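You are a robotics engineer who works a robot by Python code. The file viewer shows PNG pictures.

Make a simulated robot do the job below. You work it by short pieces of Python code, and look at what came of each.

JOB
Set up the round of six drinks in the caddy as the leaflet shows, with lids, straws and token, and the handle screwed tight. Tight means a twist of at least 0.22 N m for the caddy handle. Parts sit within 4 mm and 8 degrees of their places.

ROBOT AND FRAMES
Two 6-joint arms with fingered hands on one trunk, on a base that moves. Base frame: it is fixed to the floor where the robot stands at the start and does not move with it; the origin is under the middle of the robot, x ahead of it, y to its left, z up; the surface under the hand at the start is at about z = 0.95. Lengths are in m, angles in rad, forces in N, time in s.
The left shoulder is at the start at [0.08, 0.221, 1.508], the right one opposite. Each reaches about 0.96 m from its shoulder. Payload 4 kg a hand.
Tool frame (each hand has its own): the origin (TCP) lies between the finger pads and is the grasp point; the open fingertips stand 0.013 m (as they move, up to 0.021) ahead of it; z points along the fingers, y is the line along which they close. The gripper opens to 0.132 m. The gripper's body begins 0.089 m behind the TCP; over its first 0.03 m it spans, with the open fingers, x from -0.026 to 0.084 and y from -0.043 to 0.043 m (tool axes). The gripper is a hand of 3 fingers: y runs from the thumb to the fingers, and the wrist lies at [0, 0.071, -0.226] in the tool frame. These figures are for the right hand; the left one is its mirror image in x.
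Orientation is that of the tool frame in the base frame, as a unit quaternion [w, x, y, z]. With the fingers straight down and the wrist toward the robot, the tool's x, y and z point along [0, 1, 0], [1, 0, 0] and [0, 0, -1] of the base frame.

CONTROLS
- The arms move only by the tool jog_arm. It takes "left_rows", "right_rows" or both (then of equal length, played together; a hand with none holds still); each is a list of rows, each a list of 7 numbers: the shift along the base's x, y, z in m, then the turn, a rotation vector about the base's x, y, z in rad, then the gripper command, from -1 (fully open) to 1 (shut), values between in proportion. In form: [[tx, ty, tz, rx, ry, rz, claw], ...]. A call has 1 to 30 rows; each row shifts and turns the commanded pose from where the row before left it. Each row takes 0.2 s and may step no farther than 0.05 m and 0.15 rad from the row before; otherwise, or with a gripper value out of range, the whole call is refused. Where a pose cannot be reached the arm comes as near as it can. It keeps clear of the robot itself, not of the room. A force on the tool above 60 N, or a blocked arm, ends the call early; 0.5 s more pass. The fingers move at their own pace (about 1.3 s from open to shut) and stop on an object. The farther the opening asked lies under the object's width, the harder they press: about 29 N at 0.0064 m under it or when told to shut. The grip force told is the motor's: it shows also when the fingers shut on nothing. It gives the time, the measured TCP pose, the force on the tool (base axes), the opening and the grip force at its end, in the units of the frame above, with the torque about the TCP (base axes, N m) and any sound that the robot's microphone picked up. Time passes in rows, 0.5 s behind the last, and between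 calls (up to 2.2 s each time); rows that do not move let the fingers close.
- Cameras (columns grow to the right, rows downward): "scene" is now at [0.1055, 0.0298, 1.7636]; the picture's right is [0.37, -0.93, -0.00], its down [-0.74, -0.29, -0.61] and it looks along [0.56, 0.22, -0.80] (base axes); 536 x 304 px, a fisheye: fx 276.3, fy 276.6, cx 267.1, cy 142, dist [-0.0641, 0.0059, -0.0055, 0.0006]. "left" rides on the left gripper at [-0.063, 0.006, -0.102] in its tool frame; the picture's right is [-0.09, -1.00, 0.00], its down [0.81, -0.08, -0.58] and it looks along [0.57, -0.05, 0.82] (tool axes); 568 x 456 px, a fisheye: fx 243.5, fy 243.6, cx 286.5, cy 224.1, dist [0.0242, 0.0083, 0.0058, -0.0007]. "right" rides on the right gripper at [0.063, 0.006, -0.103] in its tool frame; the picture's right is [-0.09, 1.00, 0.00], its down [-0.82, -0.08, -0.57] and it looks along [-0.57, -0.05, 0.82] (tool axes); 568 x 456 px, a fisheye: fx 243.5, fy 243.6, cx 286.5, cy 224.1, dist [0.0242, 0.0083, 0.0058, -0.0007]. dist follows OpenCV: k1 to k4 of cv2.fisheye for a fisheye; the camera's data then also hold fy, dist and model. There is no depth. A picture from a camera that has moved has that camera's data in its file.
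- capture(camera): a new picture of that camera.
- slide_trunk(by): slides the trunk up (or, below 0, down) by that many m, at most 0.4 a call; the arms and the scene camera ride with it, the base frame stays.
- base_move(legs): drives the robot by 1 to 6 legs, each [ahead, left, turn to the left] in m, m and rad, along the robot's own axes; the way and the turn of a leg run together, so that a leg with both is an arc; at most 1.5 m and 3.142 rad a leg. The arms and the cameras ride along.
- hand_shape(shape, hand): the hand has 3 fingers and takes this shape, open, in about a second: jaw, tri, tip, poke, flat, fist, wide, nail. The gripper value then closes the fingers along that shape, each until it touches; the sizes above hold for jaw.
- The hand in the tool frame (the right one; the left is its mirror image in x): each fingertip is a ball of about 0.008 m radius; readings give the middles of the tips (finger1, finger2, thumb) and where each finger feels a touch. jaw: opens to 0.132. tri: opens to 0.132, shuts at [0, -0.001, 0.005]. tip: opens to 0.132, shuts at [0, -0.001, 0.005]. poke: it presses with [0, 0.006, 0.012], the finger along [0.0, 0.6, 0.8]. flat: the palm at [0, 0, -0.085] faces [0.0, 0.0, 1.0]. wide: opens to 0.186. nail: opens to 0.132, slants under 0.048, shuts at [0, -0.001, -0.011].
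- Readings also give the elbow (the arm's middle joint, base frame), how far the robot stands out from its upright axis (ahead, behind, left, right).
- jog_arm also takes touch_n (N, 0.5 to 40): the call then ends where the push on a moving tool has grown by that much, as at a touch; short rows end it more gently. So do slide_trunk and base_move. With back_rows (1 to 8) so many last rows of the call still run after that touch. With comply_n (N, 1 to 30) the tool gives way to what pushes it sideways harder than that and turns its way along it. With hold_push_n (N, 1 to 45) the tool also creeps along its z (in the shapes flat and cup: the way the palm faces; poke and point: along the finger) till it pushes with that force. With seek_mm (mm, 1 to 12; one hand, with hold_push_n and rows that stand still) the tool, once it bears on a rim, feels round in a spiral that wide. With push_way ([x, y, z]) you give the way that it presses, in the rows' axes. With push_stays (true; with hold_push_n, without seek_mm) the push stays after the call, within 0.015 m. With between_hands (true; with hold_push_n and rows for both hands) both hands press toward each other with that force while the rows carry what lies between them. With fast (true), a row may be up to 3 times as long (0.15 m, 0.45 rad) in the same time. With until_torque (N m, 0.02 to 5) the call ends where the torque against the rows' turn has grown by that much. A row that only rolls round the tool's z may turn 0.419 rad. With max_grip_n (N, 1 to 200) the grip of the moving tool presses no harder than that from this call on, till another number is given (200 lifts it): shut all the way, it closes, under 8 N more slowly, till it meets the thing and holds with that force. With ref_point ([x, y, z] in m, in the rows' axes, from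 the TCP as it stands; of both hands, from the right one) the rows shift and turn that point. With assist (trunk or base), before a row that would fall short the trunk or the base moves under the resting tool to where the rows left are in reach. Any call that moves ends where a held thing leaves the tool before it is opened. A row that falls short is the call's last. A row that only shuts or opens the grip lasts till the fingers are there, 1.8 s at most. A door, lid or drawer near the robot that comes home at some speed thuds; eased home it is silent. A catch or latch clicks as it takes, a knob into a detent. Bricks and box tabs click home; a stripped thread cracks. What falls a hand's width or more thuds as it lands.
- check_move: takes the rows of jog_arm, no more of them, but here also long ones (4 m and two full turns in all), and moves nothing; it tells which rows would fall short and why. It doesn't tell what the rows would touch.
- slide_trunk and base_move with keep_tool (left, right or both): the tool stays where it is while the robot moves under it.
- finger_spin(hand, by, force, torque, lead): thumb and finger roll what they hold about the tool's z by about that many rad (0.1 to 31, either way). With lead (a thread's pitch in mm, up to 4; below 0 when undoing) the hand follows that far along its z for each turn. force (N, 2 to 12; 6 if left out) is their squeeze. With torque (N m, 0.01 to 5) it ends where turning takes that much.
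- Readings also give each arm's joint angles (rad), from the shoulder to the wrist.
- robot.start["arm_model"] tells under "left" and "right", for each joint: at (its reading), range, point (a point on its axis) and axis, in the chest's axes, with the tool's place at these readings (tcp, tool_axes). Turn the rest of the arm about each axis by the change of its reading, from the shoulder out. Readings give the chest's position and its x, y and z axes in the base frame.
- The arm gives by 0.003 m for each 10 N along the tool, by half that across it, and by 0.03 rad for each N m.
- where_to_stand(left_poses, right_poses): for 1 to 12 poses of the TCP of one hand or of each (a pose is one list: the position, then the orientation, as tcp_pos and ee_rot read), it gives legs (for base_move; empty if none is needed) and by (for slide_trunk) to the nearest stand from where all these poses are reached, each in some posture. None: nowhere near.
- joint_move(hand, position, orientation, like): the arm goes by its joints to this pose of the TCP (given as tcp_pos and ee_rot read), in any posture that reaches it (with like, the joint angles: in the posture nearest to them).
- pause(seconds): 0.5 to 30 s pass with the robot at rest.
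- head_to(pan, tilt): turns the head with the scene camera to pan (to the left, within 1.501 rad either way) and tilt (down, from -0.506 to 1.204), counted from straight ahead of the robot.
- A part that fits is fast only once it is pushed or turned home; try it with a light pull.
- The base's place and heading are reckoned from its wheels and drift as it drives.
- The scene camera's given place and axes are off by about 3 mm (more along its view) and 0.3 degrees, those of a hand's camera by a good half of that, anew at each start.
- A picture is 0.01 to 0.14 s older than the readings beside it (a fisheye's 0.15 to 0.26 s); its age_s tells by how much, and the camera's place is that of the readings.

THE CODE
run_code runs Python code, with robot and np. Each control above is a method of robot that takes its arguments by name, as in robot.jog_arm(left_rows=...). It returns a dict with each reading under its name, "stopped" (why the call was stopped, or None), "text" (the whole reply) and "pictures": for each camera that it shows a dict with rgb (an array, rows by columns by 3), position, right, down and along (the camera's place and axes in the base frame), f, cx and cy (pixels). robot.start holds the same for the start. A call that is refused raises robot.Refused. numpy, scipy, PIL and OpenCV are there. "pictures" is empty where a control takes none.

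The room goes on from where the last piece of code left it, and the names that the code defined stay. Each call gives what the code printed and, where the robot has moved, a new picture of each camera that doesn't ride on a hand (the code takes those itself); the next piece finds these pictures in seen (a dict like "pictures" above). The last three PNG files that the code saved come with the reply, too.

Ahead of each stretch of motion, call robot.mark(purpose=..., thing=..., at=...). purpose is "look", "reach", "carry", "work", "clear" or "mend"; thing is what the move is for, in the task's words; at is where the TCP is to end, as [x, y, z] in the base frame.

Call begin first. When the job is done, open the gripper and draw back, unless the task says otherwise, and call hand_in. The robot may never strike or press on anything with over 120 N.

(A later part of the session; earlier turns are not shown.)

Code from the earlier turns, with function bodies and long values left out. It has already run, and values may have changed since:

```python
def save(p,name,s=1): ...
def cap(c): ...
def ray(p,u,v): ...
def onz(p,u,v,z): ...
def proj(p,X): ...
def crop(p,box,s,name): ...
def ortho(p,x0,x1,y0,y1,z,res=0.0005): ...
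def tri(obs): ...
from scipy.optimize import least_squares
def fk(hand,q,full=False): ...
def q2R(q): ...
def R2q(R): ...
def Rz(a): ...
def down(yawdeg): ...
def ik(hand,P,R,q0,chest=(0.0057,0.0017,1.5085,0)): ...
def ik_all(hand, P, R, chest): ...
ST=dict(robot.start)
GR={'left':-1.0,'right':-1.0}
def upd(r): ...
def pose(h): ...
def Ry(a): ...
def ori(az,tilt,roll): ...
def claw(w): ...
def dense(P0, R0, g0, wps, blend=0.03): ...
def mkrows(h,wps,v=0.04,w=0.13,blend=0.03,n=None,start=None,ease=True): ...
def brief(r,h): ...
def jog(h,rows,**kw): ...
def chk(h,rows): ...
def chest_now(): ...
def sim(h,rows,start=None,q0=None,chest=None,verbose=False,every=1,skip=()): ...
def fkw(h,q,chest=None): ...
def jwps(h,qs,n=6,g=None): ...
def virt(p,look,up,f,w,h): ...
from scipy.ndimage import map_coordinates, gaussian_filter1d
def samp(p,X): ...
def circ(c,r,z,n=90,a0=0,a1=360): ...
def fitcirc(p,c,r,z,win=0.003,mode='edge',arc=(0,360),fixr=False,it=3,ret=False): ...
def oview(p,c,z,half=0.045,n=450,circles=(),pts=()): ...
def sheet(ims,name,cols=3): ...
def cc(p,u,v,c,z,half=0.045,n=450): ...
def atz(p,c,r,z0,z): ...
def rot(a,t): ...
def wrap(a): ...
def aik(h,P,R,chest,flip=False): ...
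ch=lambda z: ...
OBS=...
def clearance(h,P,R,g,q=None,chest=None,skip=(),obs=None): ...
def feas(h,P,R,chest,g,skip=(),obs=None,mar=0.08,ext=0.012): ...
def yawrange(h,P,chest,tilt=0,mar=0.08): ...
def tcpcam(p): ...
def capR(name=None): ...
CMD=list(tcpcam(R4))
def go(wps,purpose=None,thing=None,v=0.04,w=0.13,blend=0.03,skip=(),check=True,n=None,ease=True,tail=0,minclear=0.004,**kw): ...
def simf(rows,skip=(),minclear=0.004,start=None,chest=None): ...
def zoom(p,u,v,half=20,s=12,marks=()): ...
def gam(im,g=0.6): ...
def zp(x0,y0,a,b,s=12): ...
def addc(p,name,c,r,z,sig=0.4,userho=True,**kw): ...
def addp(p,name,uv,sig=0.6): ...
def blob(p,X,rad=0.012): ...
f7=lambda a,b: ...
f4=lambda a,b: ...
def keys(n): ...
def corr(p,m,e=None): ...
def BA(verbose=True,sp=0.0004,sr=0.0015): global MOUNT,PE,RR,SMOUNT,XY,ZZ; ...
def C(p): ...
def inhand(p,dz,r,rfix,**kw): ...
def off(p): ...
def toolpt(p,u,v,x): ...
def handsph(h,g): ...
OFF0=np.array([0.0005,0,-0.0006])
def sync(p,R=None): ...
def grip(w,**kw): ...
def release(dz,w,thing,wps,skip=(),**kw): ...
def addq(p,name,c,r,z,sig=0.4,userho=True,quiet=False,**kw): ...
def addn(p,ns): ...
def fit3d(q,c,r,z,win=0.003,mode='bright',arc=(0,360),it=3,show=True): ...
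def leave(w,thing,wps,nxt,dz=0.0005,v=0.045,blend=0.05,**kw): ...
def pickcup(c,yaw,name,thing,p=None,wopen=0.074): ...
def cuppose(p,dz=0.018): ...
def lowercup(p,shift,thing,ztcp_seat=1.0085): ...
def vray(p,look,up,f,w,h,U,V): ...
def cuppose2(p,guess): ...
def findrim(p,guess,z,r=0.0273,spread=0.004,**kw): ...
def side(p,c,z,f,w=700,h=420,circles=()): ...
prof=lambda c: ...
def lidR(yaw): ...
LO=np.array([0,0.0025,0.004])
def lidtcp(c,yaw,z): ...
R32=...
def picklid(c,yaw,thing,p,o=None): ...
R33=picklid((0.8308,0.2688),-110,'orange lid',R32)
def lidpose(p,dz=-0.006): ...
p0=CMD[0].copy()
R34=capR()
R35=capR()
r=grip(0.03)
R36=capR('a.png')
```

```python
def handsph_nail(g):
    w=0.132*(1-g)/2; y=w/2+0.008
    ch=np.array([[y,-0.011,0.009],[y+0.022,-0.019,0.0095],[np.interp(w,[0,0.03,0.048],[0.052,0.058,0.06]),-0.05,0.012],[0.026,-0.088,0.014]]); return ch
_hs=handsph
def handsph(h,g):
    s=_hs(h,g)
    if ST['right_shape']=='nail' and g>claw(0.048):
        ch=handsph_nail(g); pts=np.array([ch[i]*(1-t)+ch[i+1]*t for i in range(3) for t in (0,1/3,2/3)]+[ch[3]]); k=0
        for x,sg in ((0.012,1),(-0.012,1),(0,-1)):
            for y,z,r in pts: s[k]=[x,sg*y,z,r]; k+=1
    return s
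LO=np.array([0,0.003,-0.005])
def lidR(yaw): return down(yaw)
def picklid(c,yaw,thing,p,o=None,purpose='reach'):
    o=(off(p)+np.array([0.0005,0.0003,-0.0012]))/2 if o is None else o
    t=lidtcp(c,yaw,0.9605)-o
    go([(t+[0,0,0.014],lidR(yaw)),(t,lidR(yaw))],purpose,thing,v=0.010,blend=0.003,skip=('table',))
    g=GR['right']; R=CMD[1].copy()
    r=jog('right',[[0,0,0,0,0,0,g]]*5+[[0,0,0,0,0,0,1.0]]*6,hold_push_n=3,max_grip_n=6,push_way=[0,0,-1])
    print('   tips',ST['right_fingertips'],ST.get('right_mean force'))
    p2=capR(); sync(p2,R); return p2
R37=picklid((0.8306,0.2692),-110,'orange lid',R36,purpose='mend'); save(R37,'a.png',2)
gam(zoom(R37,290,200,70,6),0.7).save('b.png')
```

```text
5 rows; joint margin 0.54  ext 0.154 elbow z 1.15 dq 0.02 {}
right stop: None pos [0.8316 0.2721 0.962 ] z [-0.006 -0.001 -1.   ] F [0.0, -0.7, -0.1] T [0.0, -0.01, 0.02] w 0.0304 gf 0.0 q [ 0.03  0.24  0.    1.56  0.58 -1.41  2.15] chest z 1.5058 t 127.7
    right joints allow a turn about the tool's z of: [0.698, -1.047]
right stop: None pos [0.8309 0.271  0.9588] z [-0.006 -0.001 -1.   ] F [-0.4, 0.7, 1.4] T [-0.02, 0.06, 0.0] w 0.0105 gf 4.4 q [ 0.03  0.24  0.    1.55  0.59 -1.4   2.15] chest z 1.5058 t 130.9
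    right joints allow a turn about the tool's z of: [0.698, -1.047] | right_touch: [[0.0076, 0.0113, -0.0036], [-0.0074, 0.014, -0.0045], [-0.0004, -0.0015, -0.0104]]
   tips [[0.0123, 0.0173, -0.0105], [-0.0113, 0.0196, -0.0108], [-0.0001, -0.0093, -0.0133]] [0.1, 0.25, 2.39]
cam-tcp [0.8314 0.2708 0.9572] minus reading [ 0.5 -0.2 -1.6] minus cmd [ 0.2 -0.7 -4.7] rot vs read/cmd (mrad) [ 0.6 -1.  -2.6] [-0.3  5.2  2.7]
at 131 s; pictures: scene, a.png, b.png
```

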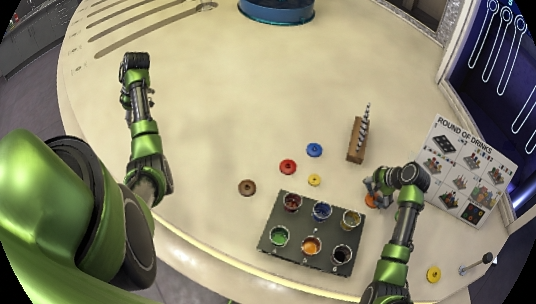

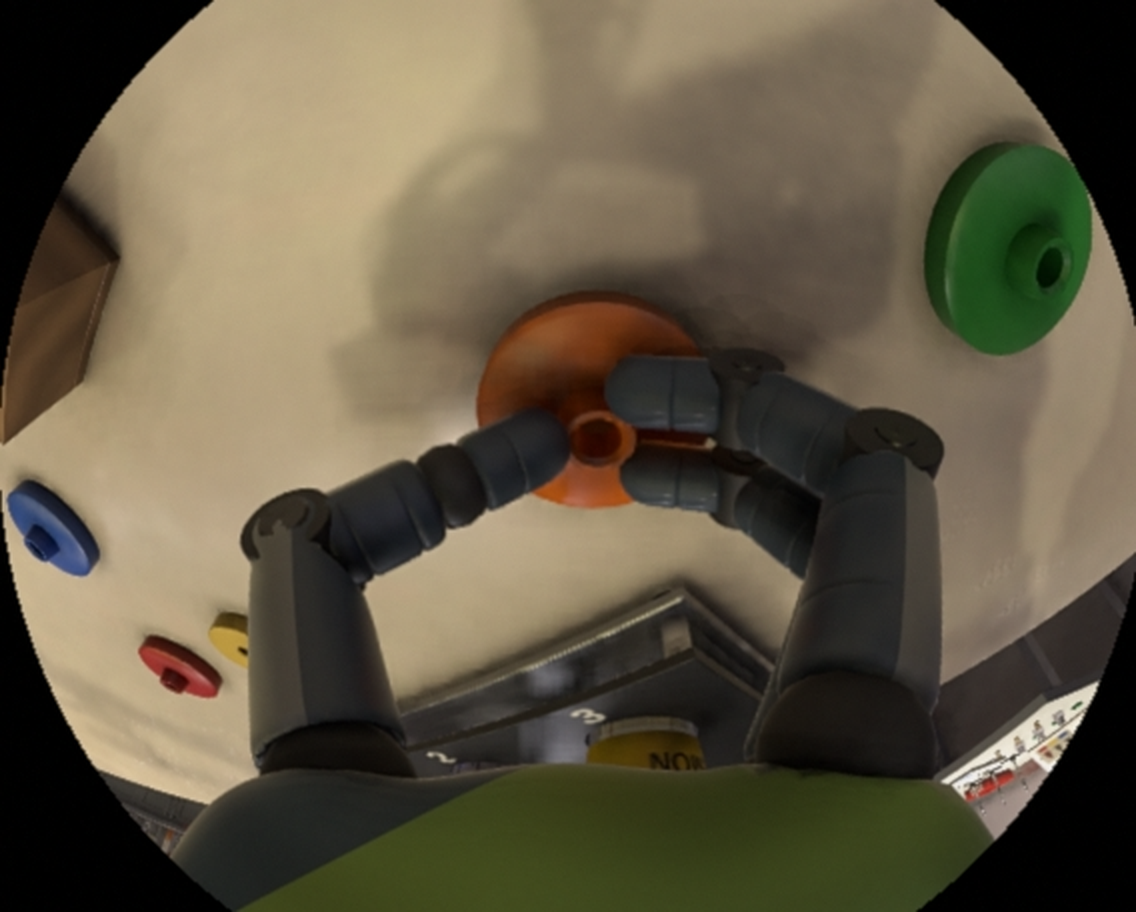

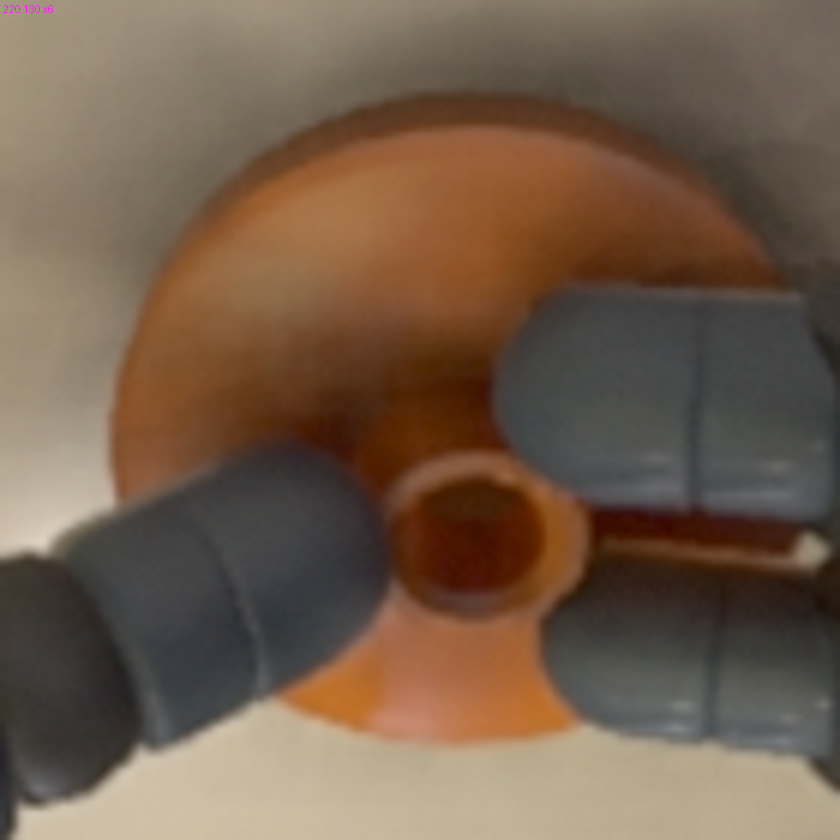

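```python
p0=CMD[0].copy()
go([(p0+[0,0,0.008],CMD[1])],'carry','orange lid',v=0.004,skip=('table',),ease=False)
R38=capR(); print(ST['right_fingertips'])
r=upd(robot.pause(seconds=1.5)); brief(r,'right'); print(ST['right_fingertips'])
R39=capR()
sheet([gam(zoom(p,295,200,62,5),0.7) for p in (R37,R38,R39)],'a.png')
```

```text
3 rows; joint margin 0.60  ext 0.153 elbow z 1.15 dq 0.01 {}
right stop: None pos [0.8299 0.2703 0.9672] z [-0.006 -0.001 -1.   ] F [-0.8, 0.0, 0.6] T [0.0, 0.0, -0.02] w 0.0104 gf 4.3 q [ 0.03  0.24  0.    1.57  0.58 -1.42  2.16] chest z 1.5058 t 131.9
    right joints allow a turn about the tool's z of: [0.698, -1.047] | right_touch: [[0.0067, 0.0112, -0.0052], [-0.0072, 0.014, -0.0052], [0.0009, -0.003, -0.009]]
cam-tcp [0.8324 0.2701 0.9647] minus reading [ 2.5 -0.2 -2.5] minus cmd [ 1.5 -0.7 -1.1] rot vs read/cmd (mrad) [ 2.3 -0.6  0.9] [1.3 5.6 6.2]
[[0.0123, 0.0173, -0.0105], [-0.0117, 0.0179, -0.0106], [-0.0001, -0.0093, -0.0133]]
right stop: None pos [0.8301 0.2703 0.9673] z [-0.006 -0.001 -1.   ] F [0.5, -0.4, 0.7] T [0.0, -0.02, -0.01] w 0.0104 gf 4.6 q [ 0.03  0.24  0.    1.57  0.58 -1.42  2.16] chest z 1.5058 t 133.4
    right_touch: [[0.0068, 0.0109, -0.006], [-0.0072, 0.0143, -0.0054], [0.0002, -0.0028, -0.009]]
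[[0.0123, 0.0173, -0.0105], [-0.0117, 0.0179, -0.0106], [-0.0001, -0.0093, -0.0133]]
cam-tcp [0.8326 0.2701 0.9647] minus reading [ 2.5 -0.2 -2.6] minus cmd [ 1.7 -0.7 -1. ] rot vs read/cmd (mrad) [ 2.4 -0.9  0.9] [1.4 5.4 6.2]
at 133 s; pictures: scene, a.png
```

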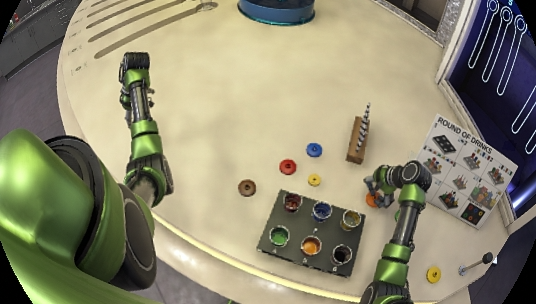

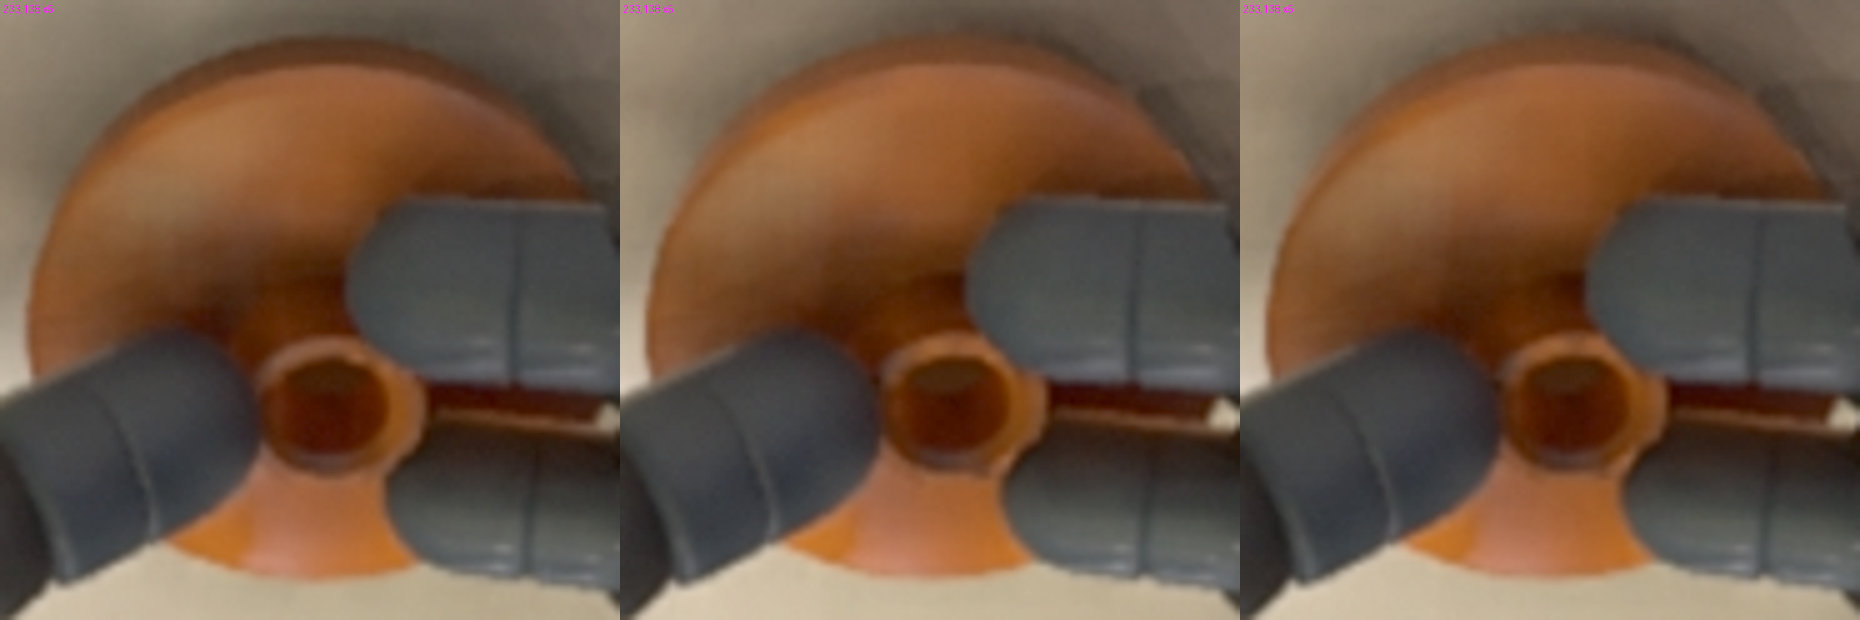

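```python
def lidsil(p,guess,zb,show=None,fixz=True):
    # silhouette of a level cylinder r, from zb to zb+0.007, seen from the camera; fingers masked out
    q=C(p); P,R=tcpcam(p); c=np.array(guess[:2],float); r=0.0302; o=q['position']; x=np.r_[c,zb,r]
    for it in range(3):
        a=np.radians(np.arange(0,360,3)); dirs=np.stack([np.cos(a),np.sin(a)],1); tc=(o[:2]-x[:2])/np.linalg.norm(o[:2]-x[:2])
        near=(dirs@(o[:2]-x[:2]))>x[3]; zz=np.where(near,x[2]+0.0003,x[2]+0.0066); w=0.003 if it==0 else 0.0015
        rs=np.linspace(x[3]-w,x[3]+w,41); X=np.concatenate([x[:2]+dirs[:,None,:]*rs[None,:,None],np.repeat(zz[:,None,None],41,1)],-1)
        I=samp(q,X); J=I/(I.sum(-1,keepdims=True)+30); g=np.linalg.norm(np.gradient(gaussian_filter1d(J,1.5,axis=1),axis=1),axis=-1)
        E=X[np.arange(len(a)),g[:,2:-2].argmax(1)+2]
        at=np.degrees(np.arctan2(np.c_[dirs,0*a]@R[:,1],np.c_[dirs,0*a]@R[:,0]))  # angle from tool x
        ok=((at>-95)&(at<38))|(at>158)|(at<-150)
        D=E-o
        def f(y):
            z=np.where(near,y[2]+0.0003,y[2]+0.0066); Q=o+D*((z-o[2])/D[:,2])[:,None]
            return np.r_[(np.linalg.norm(Q[:,:2]-y[:2],axis=1)-y[3])[ok],(y[2]-zb)*(30 if fixz else 0.01),(y[3]-0.0302)*(0.01 if fixz else 30)]
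        x=least_squares(f,x,loss='cauchy',f_scale=0.0002,x_scale=1e-3).x
    t=R.T@(x[:3]-P); print('lid bottom centre',x[:3].round(4),'r %.4f'%x[3],'res %.5f'%np.median(np.abs(f(x)[:-2])),'in tool',(t*1e3).round(1))
    if show: gam(zoom(q,295,200,62,6,marks=proj(q,E[ok])),0.7).save(show)
    return t
for p in (R37,R39):
    P,R=tcpcam(p); lt=lidsil(p,P+R@[0,0.0075,0],P[2]-0.0072,'b.png'); f=fitcirc(C(p),P+R@[0,0.0075,0],0.0077,P[2]+0.0108,win=0.0015,mode='bright'); print(f,(R.T@(np.r_[f[0],P[2]+0.0108]-P)*1e3).round(1))
def carrylid(lt,hole,yaw,thing,via=()):
    p0=CMD[0].copy(); R=down(yaw); t=np.array(hole)-(R@lt)[:2]-OFF0[:2]; d=t-p0[:2]; d/=np.linalg.norm(d)
    wps=[([p0[0],p0[1],p0[2]+0.03],CMD[1]),([*(p0[:2]+0.03*d),1.068],CMD[1])]+list(via)+[([*(t-0.012*d),1.068],R),([*t,1.047],R)]
    return go(wps,'carry',thing,v=0.036,blend=0.025,tail=3,skip=('table',))
carrylid(lt,XY['H5'],-105,'orange lid')
R40=capR('a.png')
```

```text
lid bottom centre [0.8281 0.2642 0.95  ] r 0.0303 res 0.00015 in tool [-0.9  7.3  7.2]
(array([0.8283, 0.2642]), np.float64(0.00770357009214899), np.float64(8.363179111132556e-05)) [ -0.8   7.3 -10.8]
lid bottom centre [0.8297 0.2633 0.9575] r 0.0304 res 0.00021 in tool [-0.5  7.4  7.2]
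(array([0.8299, 0.2632]), np.float64(0.007747073571485094), np.float64(0.00010148099949007679)) [ -0.3   7.4 -10.8]
15 rows; joint margin 0.24  ext 0.166 elbow z 1.13 dq 0.11 {'orange': (0.021, 14)}
right stop: None pos [0.5537 0.3701 1.0472] z [-0.006 -0.001 -1.   ] F [-0.2, 0.1, -0.5] T [0.03, 0.0, 0.03] w 0.0091 gf 4.7 q [-0.58 -0.21  0.    2.32  0.31 -1.48  2.73] chest z 1.5059 t 136.5
    right joints allow a turn about the tool's z of: [0.175, -0.873] | right_touch: [[0.0064, 0.0113, -0.005], [-0.0065, 0.0129, -0.0066], [-0.0001, -0.0035, -0.01]]
cam-tcp [0.5536 0.3689 1.047 ] minus reading [-0.1 -1.2 -0.2] minus cmd [-0.7 -0.7 -0. ] rot vs read/cmd (mrad) [-0.8  1.2 -0.6] [-2.   7.4 -1.7]
at 137 s; pictures: scene, b.png, a.png
```

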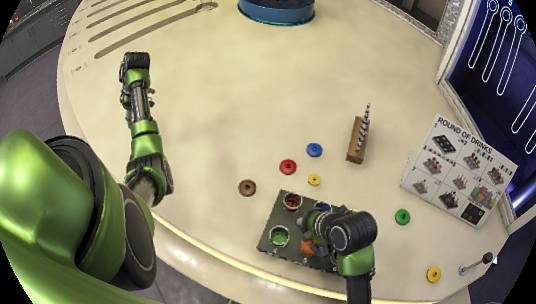

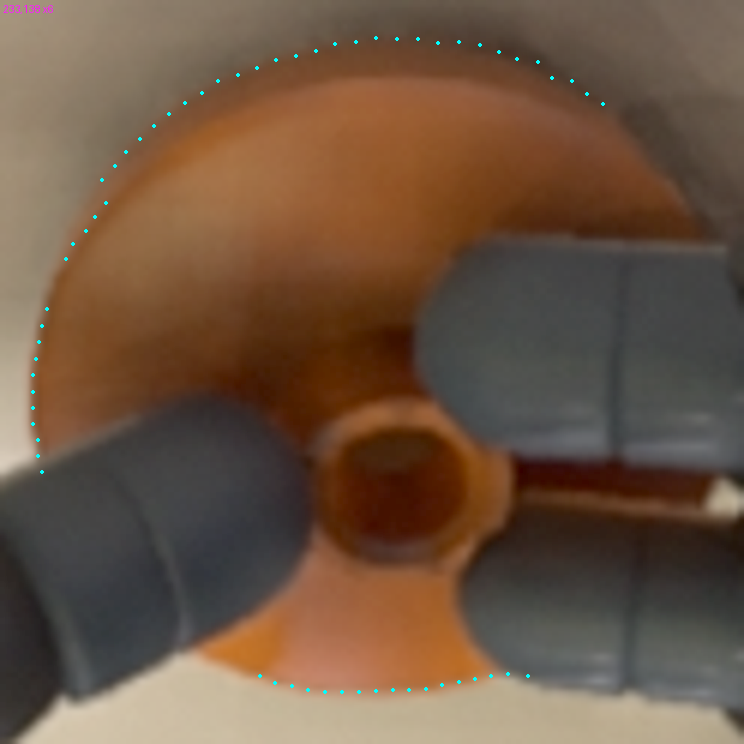

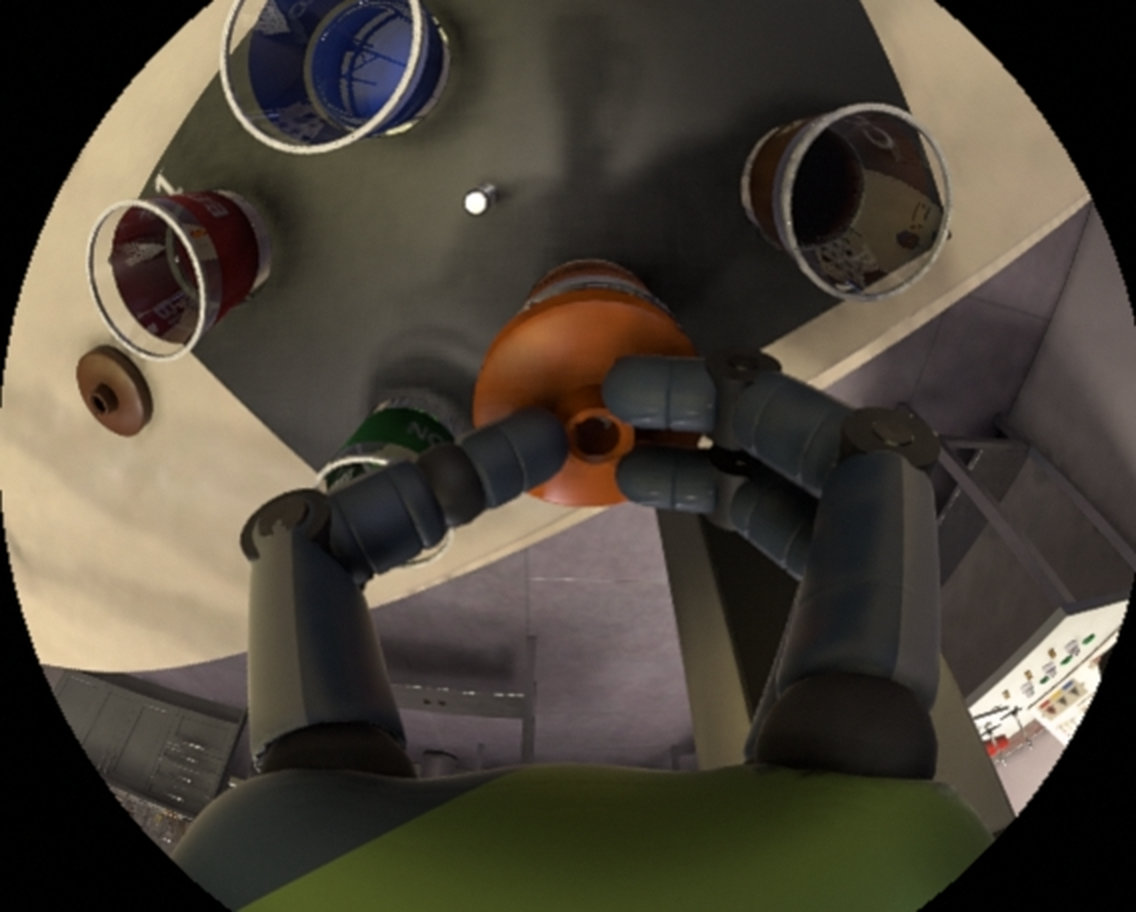

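```python
ZR=1.0272
def lidcheck(p,lt,h,others,show='a.png'):
    P,R=tcpcam(p); q=C(p); zb=P[2]-lt[2]
    t=lidsil(p,P+R@lt,zb); cb=P+R@t
    f=fitcirc(q,cb,0.0077,zb+0.018,win=0.0015,mode='bright'); print('nozzle',f[0].round(4),round(f[1],4),'minus bottom',((f[0]-cb[:2])*1e3).round(1))
    ds=[]
    for i in others:
        g=findrim(p,XY['H%d'%i],ZR,spread=0.002); d=g[0]-XY['H%d'%i]; ds.append(d); print('rim',i,(d*1e3).round(1),'r %.4f res %.5f'%g[1:])
    c0=XY['H%d'%h]+(np.mean(ds,0) if ds else 0); ax=np.degrees(np.arctan2(R[1,0],R[0,0]))
    g=fitcirc(q,c0,0.0272,ZR,win=0.002,mode='bright',arc=(ax-55,ax+50),fixr=True); print('own rim',g[0].round(4),((g[0]-XY['H%d'%h])*1e3).round(1),'res %.5f'%g[2],' lid->rim',((g[0]-cb[:2])*1e3).round(1),' lid->by others',((c0-cb[:2])*1e3).round(1))
    gam(zoom(q,295,190,70,6,marks=np.r_[proj(q,circ(g[0],0.0272,ZR,50)),proj(q,circ(cb,0.0303,zb,50)),proj(q,circ(f[0],0.0077,zb+0.018,20))]),0.7).save(show)
    return cb,g[0],c0
cb,g,c0=lidcheck(R40,lt,5,(1,2,6))
```

```text
lid bottom centre [0.5515 0.3628 1.0398] r 0.0302 res 0.00024 in tool [-0.4  6.3  7.2]
nozzle [0.5519 0.3621] 0.0077 minus bottom [ 0.4 -0.7]
rim 1 [-0.7  0.7] r 0.0268 res 0.00006
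rim 2 [-0.8  0. ] r 0.0267 res 0.00018
rim 6 [-0.7 -1.6] r 0.0269 res 0.00011
own rim [0.5521 0.3629] [-0.3  0.3] res 0.00023  lid->rim [0.6 0. ]  lid->by others [ 0.1 -0.5]
at 137 s; pictures: a.png
```

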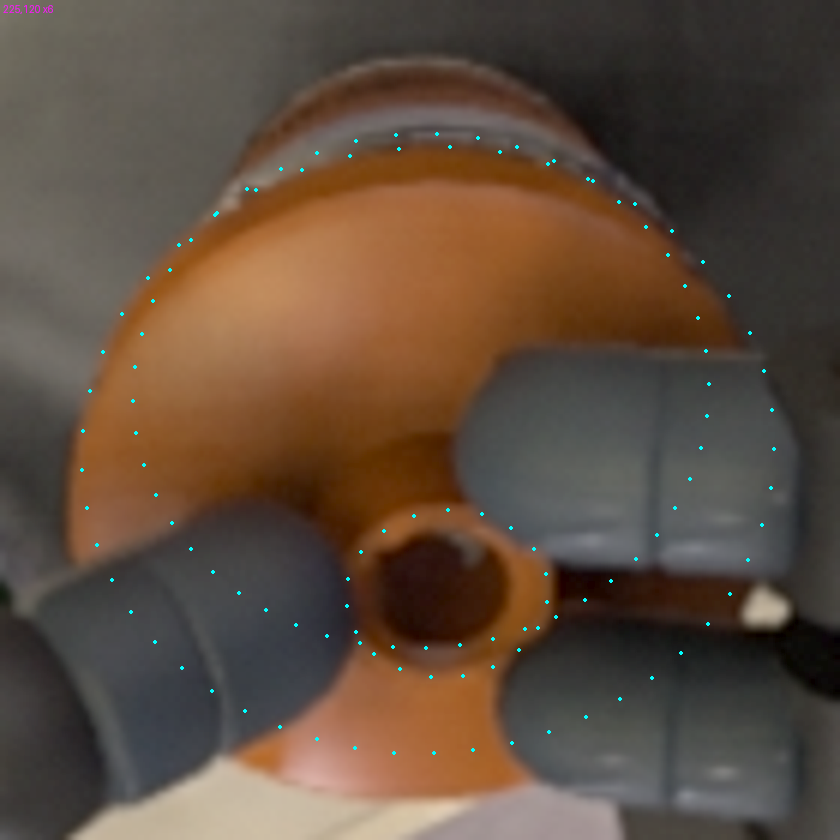

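```python
def presslid(p,shift,lt,thing,force=14,n=9):
    o=off(p); R=CMD[1].copy(); t=np.r_[CMD[0][:2]+shift,1.030+lt[2]-o[2]]
    go([([t[0],t[1],CMD[0][2]-0.003],R),(t,R)],'carry',thing,v=0.004,blend=0.001,check=False)
    robot.mark(purpose='work',thing=thing,at=[float(t[0]),float(t[1]),1.029])
    r=jog('right',[[0,0,0,0,0,0,GR['right']]]*n,hold_push_n=force,push_way=[0,0,-1]); print('   tips',ST['right_fingertips'],'mean',ST.get('right_mean force'))
    p2=capR(); sync(p2,R); return p2
R41=presslid(R40,np.array([0.0003,-0.0002]),lt,'orange lid'); save(R41,'a.png',2)
P,R=tcpcam(R41); t=lidsil(R41,P+R@lt,1.022,'b.png',fixz=False)
```

```text
right stop: None pos [0.5535 0.3702 1.0385] z [-0.    -0.002 -1.   ] F [-0.5, -0.2, 0.5] T [-0.04, -0.02, -0.02] w 0.0093 gf 4.6 q [-0.58 -0.22  0.    2.3   0.31 -1.44  2.72] chest z 1.5059 t 137.8
    right joints allow a turn about the tool's z of: [0.175, -1.047] | right_touch: [[0.0069, 0.0117, -0.0026], [-0.0064, 0.013, -0.0059], [0.0, -0.0028, -0.0102]]
right stop: None pos [0.5544 0.3702 1.0298] z [ 0.003  0.004 -1.   ] F [-0.3, -0.5, 12.5] T [-0.08, 0.01, -0.02] w 0.0109 gf 6.2 q [-0.58 -0.24  0.    2.28  0.31 -1.41  2.71] chest z 1.5052 t 139.8
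    right joints allow a turn about the tool's z of: [0.175, -1.047] | heard: snap | right_touch: [[0.0067, 0.0107, -0.0038], [-0.0074, 0.0139, -0.0043], [0.0, -0.0038, -0.0078]]
   tips [[0.0122, 0.0158, -0.011], [-0.0115, 0.0184, -0.0111], [-0.0002, -0.0092, -0.0128]] mean [0.03, -0.19, 8.76]
cam-tcp [0.5541 0.371  1.0271] minus reading [-0.3  0.8 -2.7] minus cmd [ -0.4   1.6 -10.1] rot vs read/cmd (mrad) [-0.6  0.1  0.4] [ 3.1 -2.4 -2.7]
lid bottom centre [0.5519 0.3637 1.022 ] r 0.0302 res 0.00039 in tool [-0.3  7.6  5.1]
at 140 s; pictures: scene, a.png, b.png
```

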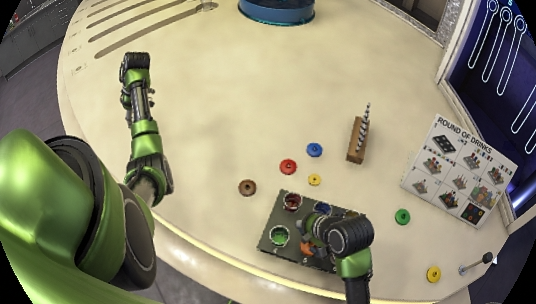

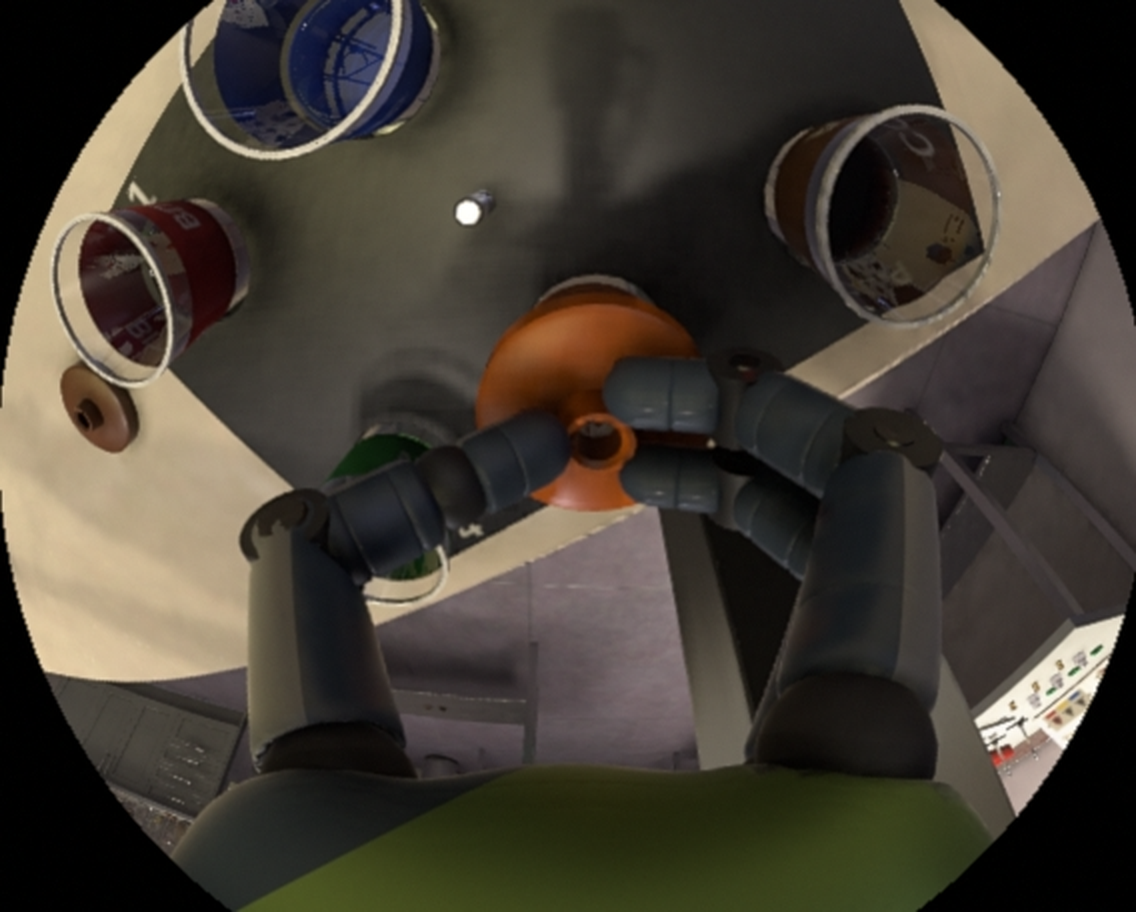

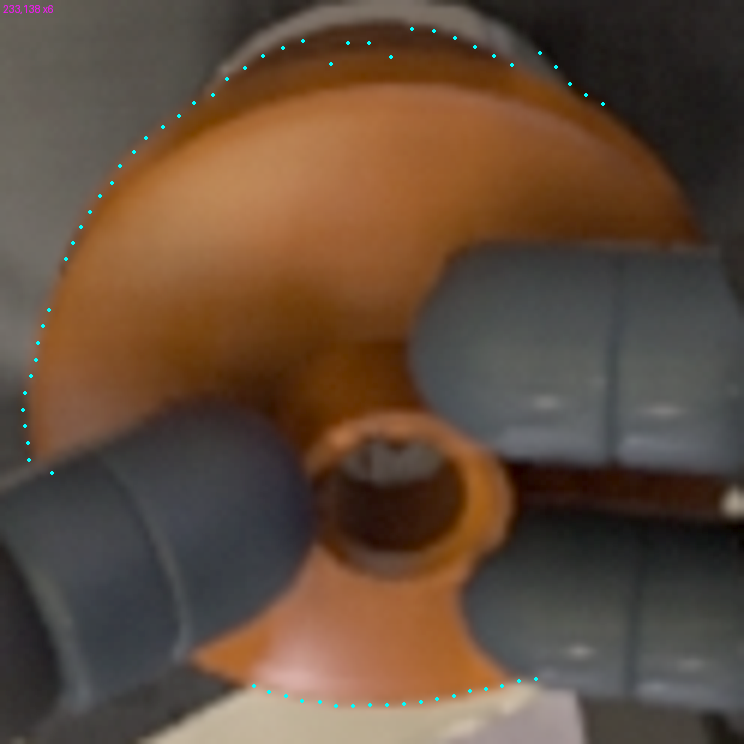

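```python
LO=np.array([0,0.004,-0.005])
def lidded(name,h): OBS[name]=(*XY['H%d'%h],0.031,1.032); OBS[name+'_n']=(*XY['H%d'%h],0.01,1.04)
def nextlid(prev,c,yaw,thing,via=()):
    p0=CMD[0].copy(); t=lidtcp(c,yaw,0.985)-OFF0; d=t[:2]-p0[:2]; L=np.linalg.norm(d); d/=L; R0_=CMD[1].copy()
    wps=[([p0[0],p0[1],1.062],R0_)]+list(via)+[([*(t[:2]-0.045*d),1.06],lidR(yaw)),([t[0],t[1],1.01],lidR(yaw)),(t,lidR(yaw))]
    GRs=GR['right']; GR['right']=claw(0.032); p1=p0+[0,0,0.004]; ok=simf(mkrows('right',wps,start=(p1,R0_)),minclear=-0.004,start=(p1,R0_),skip=('table',)); GR['right']=GRs
    if not ok: print('NOT RUN'); return None
    robot.mark(purpose='clear',thing=prev,at=[float(p0[0]),float(p0[1]),1.06])
    jog('right',[[0,0,0.002,0,0,0,GRs],[0,0,0.002,0,0,0,claw(0.032)],[0,0,0,0,0,0,claw(0.032)]]); CMD[0]=p1
    go(wps,'reach',thing,v=0.042,blend=0.025,check=False,tail=2)
    p=capR('a.png'); q=C(p); best=None
    for dx in (-0.003,0,0.003):
        for dy in (-0.003,0,0.003):
            f=fitcirc(q,np.array(c)+[dx,dy],0.0077,0.968,win=0.0015,mode='bright',it=4)
            if abs(f[1]-0.0077)<0.0005 and (best is None or f[2]<best[2]): best=f
    print('nozzle',best,fitcirc(q,best[0] if best else c,0.0305,0.956,win=0.003,mode='chroma'))
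    return p,best
lidded('orange',5)
R42,f=nextlid('orange lid',XY['Lgreen'],-115,'green lid')
```

```text
13 rows; joint margin 0.24  ext 0.179 elbow z 1.13 dq 0.12 {'orange': (0.02, 0), 'orange_n': (0.014, 0)}
right stop: None pos [0.5546 0.3697 1.03  ] z [ 0.     0.002 -1.   ] F [0.5, -0.3, 4.1] T [0.0, 0.02, -0.03] w 0.0362 gf 0.0 q [-0.58 -0.24  0.    2.28  0.31 -1.41  2.71] chest z 1.5054 t 141.0
    right joints allow a turn about the tool's z of: [0.175, -1.047] | right_touch: [[0.0119, 0.0228, -0.0033], [-0.0109, 0.0241, -0.0029], -]
right stop: None pos [0.8294 0.14   0.9793] z [-0.003 -0.005 -1.   ] F [-0.4, -0.9, -0.6] T [-0.02, -0.02, -0.01] w 0.0325 gf 0.0 q [ 0.3   0.2   0.    1.66  0.64 -1.57  2.04] chest z 1.5048 t 143.9
    right joints allow a turn about the tool's z of: [0.873, -0.698]
cam-tcp [0.8307 0.1391 0.9777] minus reading [ 1.3 -0.9 -1.6] minus cmd [ 1.  -1.8 -7.9] rot vs read/cmd (mrad) [-1.2 -0.8 -1.9] [-6.7  2.4  5.1]
nozzle (array([0.8296, 0.1368]), np.float64(0.007446489800095879), np.float64(5.9251557644876204e-05)) (array([0.8293, 0.1369]), np.float64(0.02950483055781227), np.float64(0.0001739047411209449))
at 144 s; pictures: scene, a.png
```

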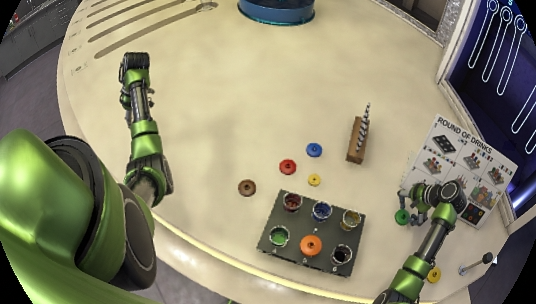

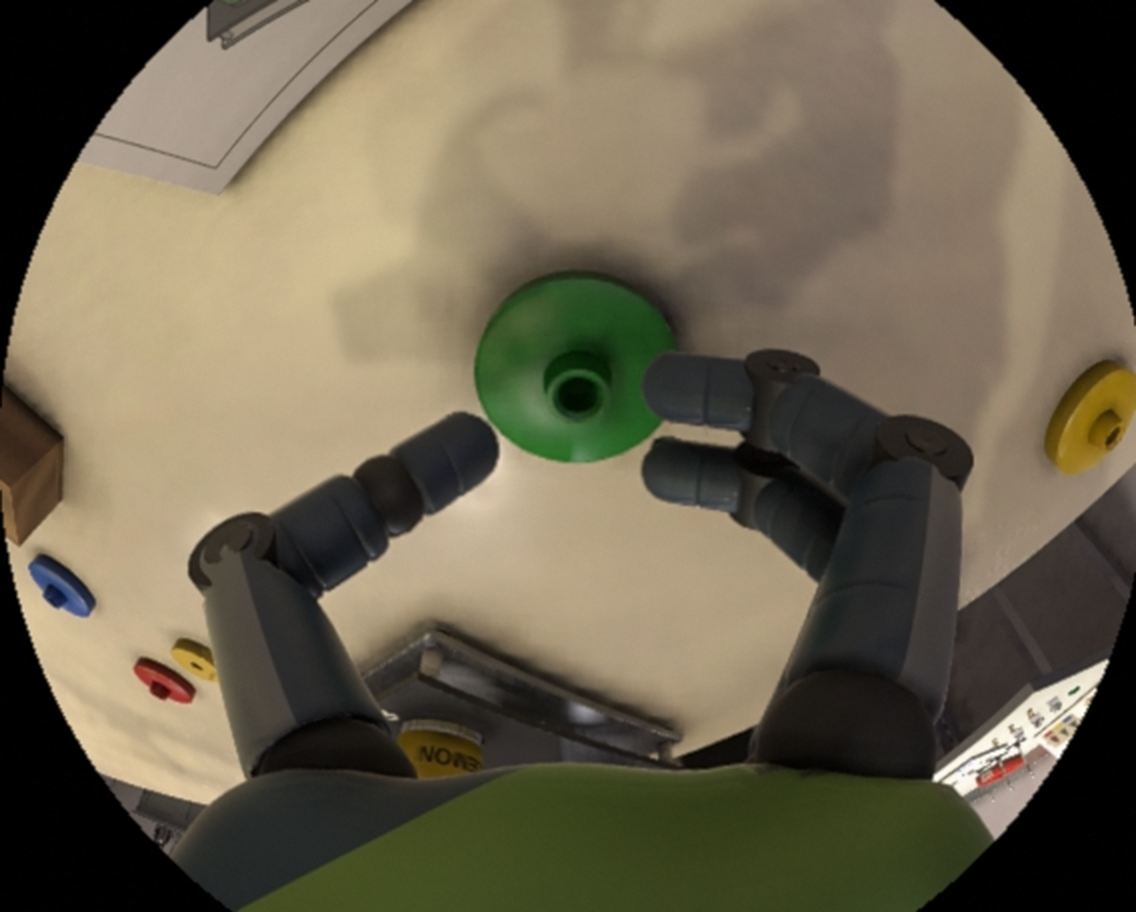

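```python
def picklid(c,yaw,thing,p):
    sync(p,CMD[1]); t=lidtcp(c,yaw,0.9605)-OFF0
    go([(t+[0,0,0.010],lidR(yaw)),(t,lidR(yaw))],'reach',thing,v=0.010,blend=0.003,skip=('table',))
    g=GR['right']; R=CMD[1].copy()
    r=jog('right',[[0,0,0,0,0,0,g]]*4+[[0,0,0,0,0,0,1.0]]*5,hold_push_n=3,max_grip_n=6,push_way=[0,0,-1])
    print('   tips',ST['right_fingertips'],ST.get('right_mean force'))
    p2=capR(); sync(p2,R); CMD[0][2]-=0.001
    P,R=tcpcam(p2); lt=lidsil(p2,P+R@[0,0.007,0],P[2]-0.0072,'b.png')
    tc=ST.get('right_touch'); good=0.008<ST['right_width']<0.0135 and tc is not None and all(x is not None and not isinstance(x,str) for x in tc)
    return p2,lt,good
def carrylid(lt,hole,yaw,thing,via=()):
    p0=CMD[0].copy(); R=down(yaw); t=np.array(hole)-(R@(lt-[0,0.0008,0]))[:2]-OFF0[:2]; d=t-p0[:2]; d/=np.linalg.norm(d)
    wps=[([p0[0],p0[1],p0[2]+0.03],CMD[1]),([*(p0[:2]+0.03*d),1.068],CMD[1])]+list(via)+[([*(t-0.012*d),1.068],R),([*t,1.05],R)]
    return go(wps,'carry',thing,v=0.036,blend=0.025,tail=3,skip=('table',))
R43,lt,good=picklid(f[0],-115,'green lid',R42); print(good,ST.get('right_touch'))
if good:
    carrylid(lt,XY['H4'],-88,'green lid')
    R44=capR('c.png'); cb,g,c0=lidcheck(R44,lt,4,(1,))
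```

```text
4 rows; joint margin 0.46  ext 0.168 elbow z 1.14 dq 0.02 {}
right stop: None pos [0.83   0.1412 0.9642] z [-0.003 -0.005 -1.   ] F [-0.3, -0.6, 0.3] T [-0.01, 0.01, -0.01] w 0.0325 gf 0.0 q [ 0.3   0.19  0.    1.63  0.64 -1.53  2.02] chest z 1.5048 t 145.0
    right joints allow a turn about the tool's z of: [0.873, -0.873]
right stop: None pos [0.8289 0.1408 0.9583] z [-0.003 -0.005 -1.   ] F [-0.2, -0.7, 1.0] T [-0.05, 0.03, 0.02] w 0.0119 gf 6.3 q [ 0.3   0.19  0.    1.62  0.64 -1.52  2.  ] chest z 1.5048 t 147.7
    right joints allow a turn about the tool's z of: [0.873, -0.873] | right_touch: [[0.0076, 0.012, -0.0041], [-0.0069, 0.0143, -0.0041], [0.0002, -0.0019, -0.0103]]
   tips [[0.012, 0.0184, -0.0109], [-0.0116, 0.019, -0.0113], [-0.0003, -0.0075, -0.0126]] [0.27, -0.03, 1.71]
cam-tcp [0.8304 0.1393 0.9566] minus reading [ 1.5 -1.5 -1.7] minus cmd [-0.4 -1.2 -4.5] rot vs read/cmd (mrad) [ 0.3 -0.5 -2.1] [-5.1  2.8  5. ]
lid bottom centre [0.8261 0.1316 0.9494] r 0.0302 res 0.00015 in tool [-0.7  8.7  7.3]
True [[0.0076, 0.012, -0.0041], [-0.0069, 0.0143, -0.0041], [0.0002, -0.0019, -0.0103]]
20 rows; joint margin 0.26  ext 0.175 elbow z 1.13 dq 0.10 {'green': (0.024, 19)}
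right stop: None pos [0.527  0.4621 1.0526] z [ 0.002  0.002 -1.   ] F [1.0, -0.4, 0.3] T [-0.03, -0.02, 0.0] w 0.0094 gf 5.9 q [-0.77 -0.02  0.    2.15  0.37 -1.52  2.65] chest z 1.5059 t 151.8
    right joints allow a turn about the tool's z of: [0.349, -0.873] | right_touch: [[0.0076, 0.0107, -0.0057], [-0.0068, 0.0119, -0.005], [0.0006, -0.0008, -0.0099]]
cam-tcp [0.5296 0.4611 1.0513] minus reading [ 2.6 -1.  -1.3] minus cmd [0.9 1.6 1.3] rot vs read/cmd (mrad) [ 0.1  2.7 -0.8] [2.1 0.7 2.3]
lid bottom centre [0.5304 0.4561 1.044 ] r 0.0299 res 0.00031 in tool [0.6 5.  7.2]
nozzle [0.5314 0.4567] 0.008 minus bottom [1.  0.6]
rim 1 [ 1. -0.] r 0.0265 res 0.00023
own rim [0.5301 0.4529] [1.3 1.3] res 0.00016  lid->rim [-0.4 -3.2]  lid->by others [-0.6 -4.6]
at 152 s; pictures: scene, b.png, c.png, a.png
```

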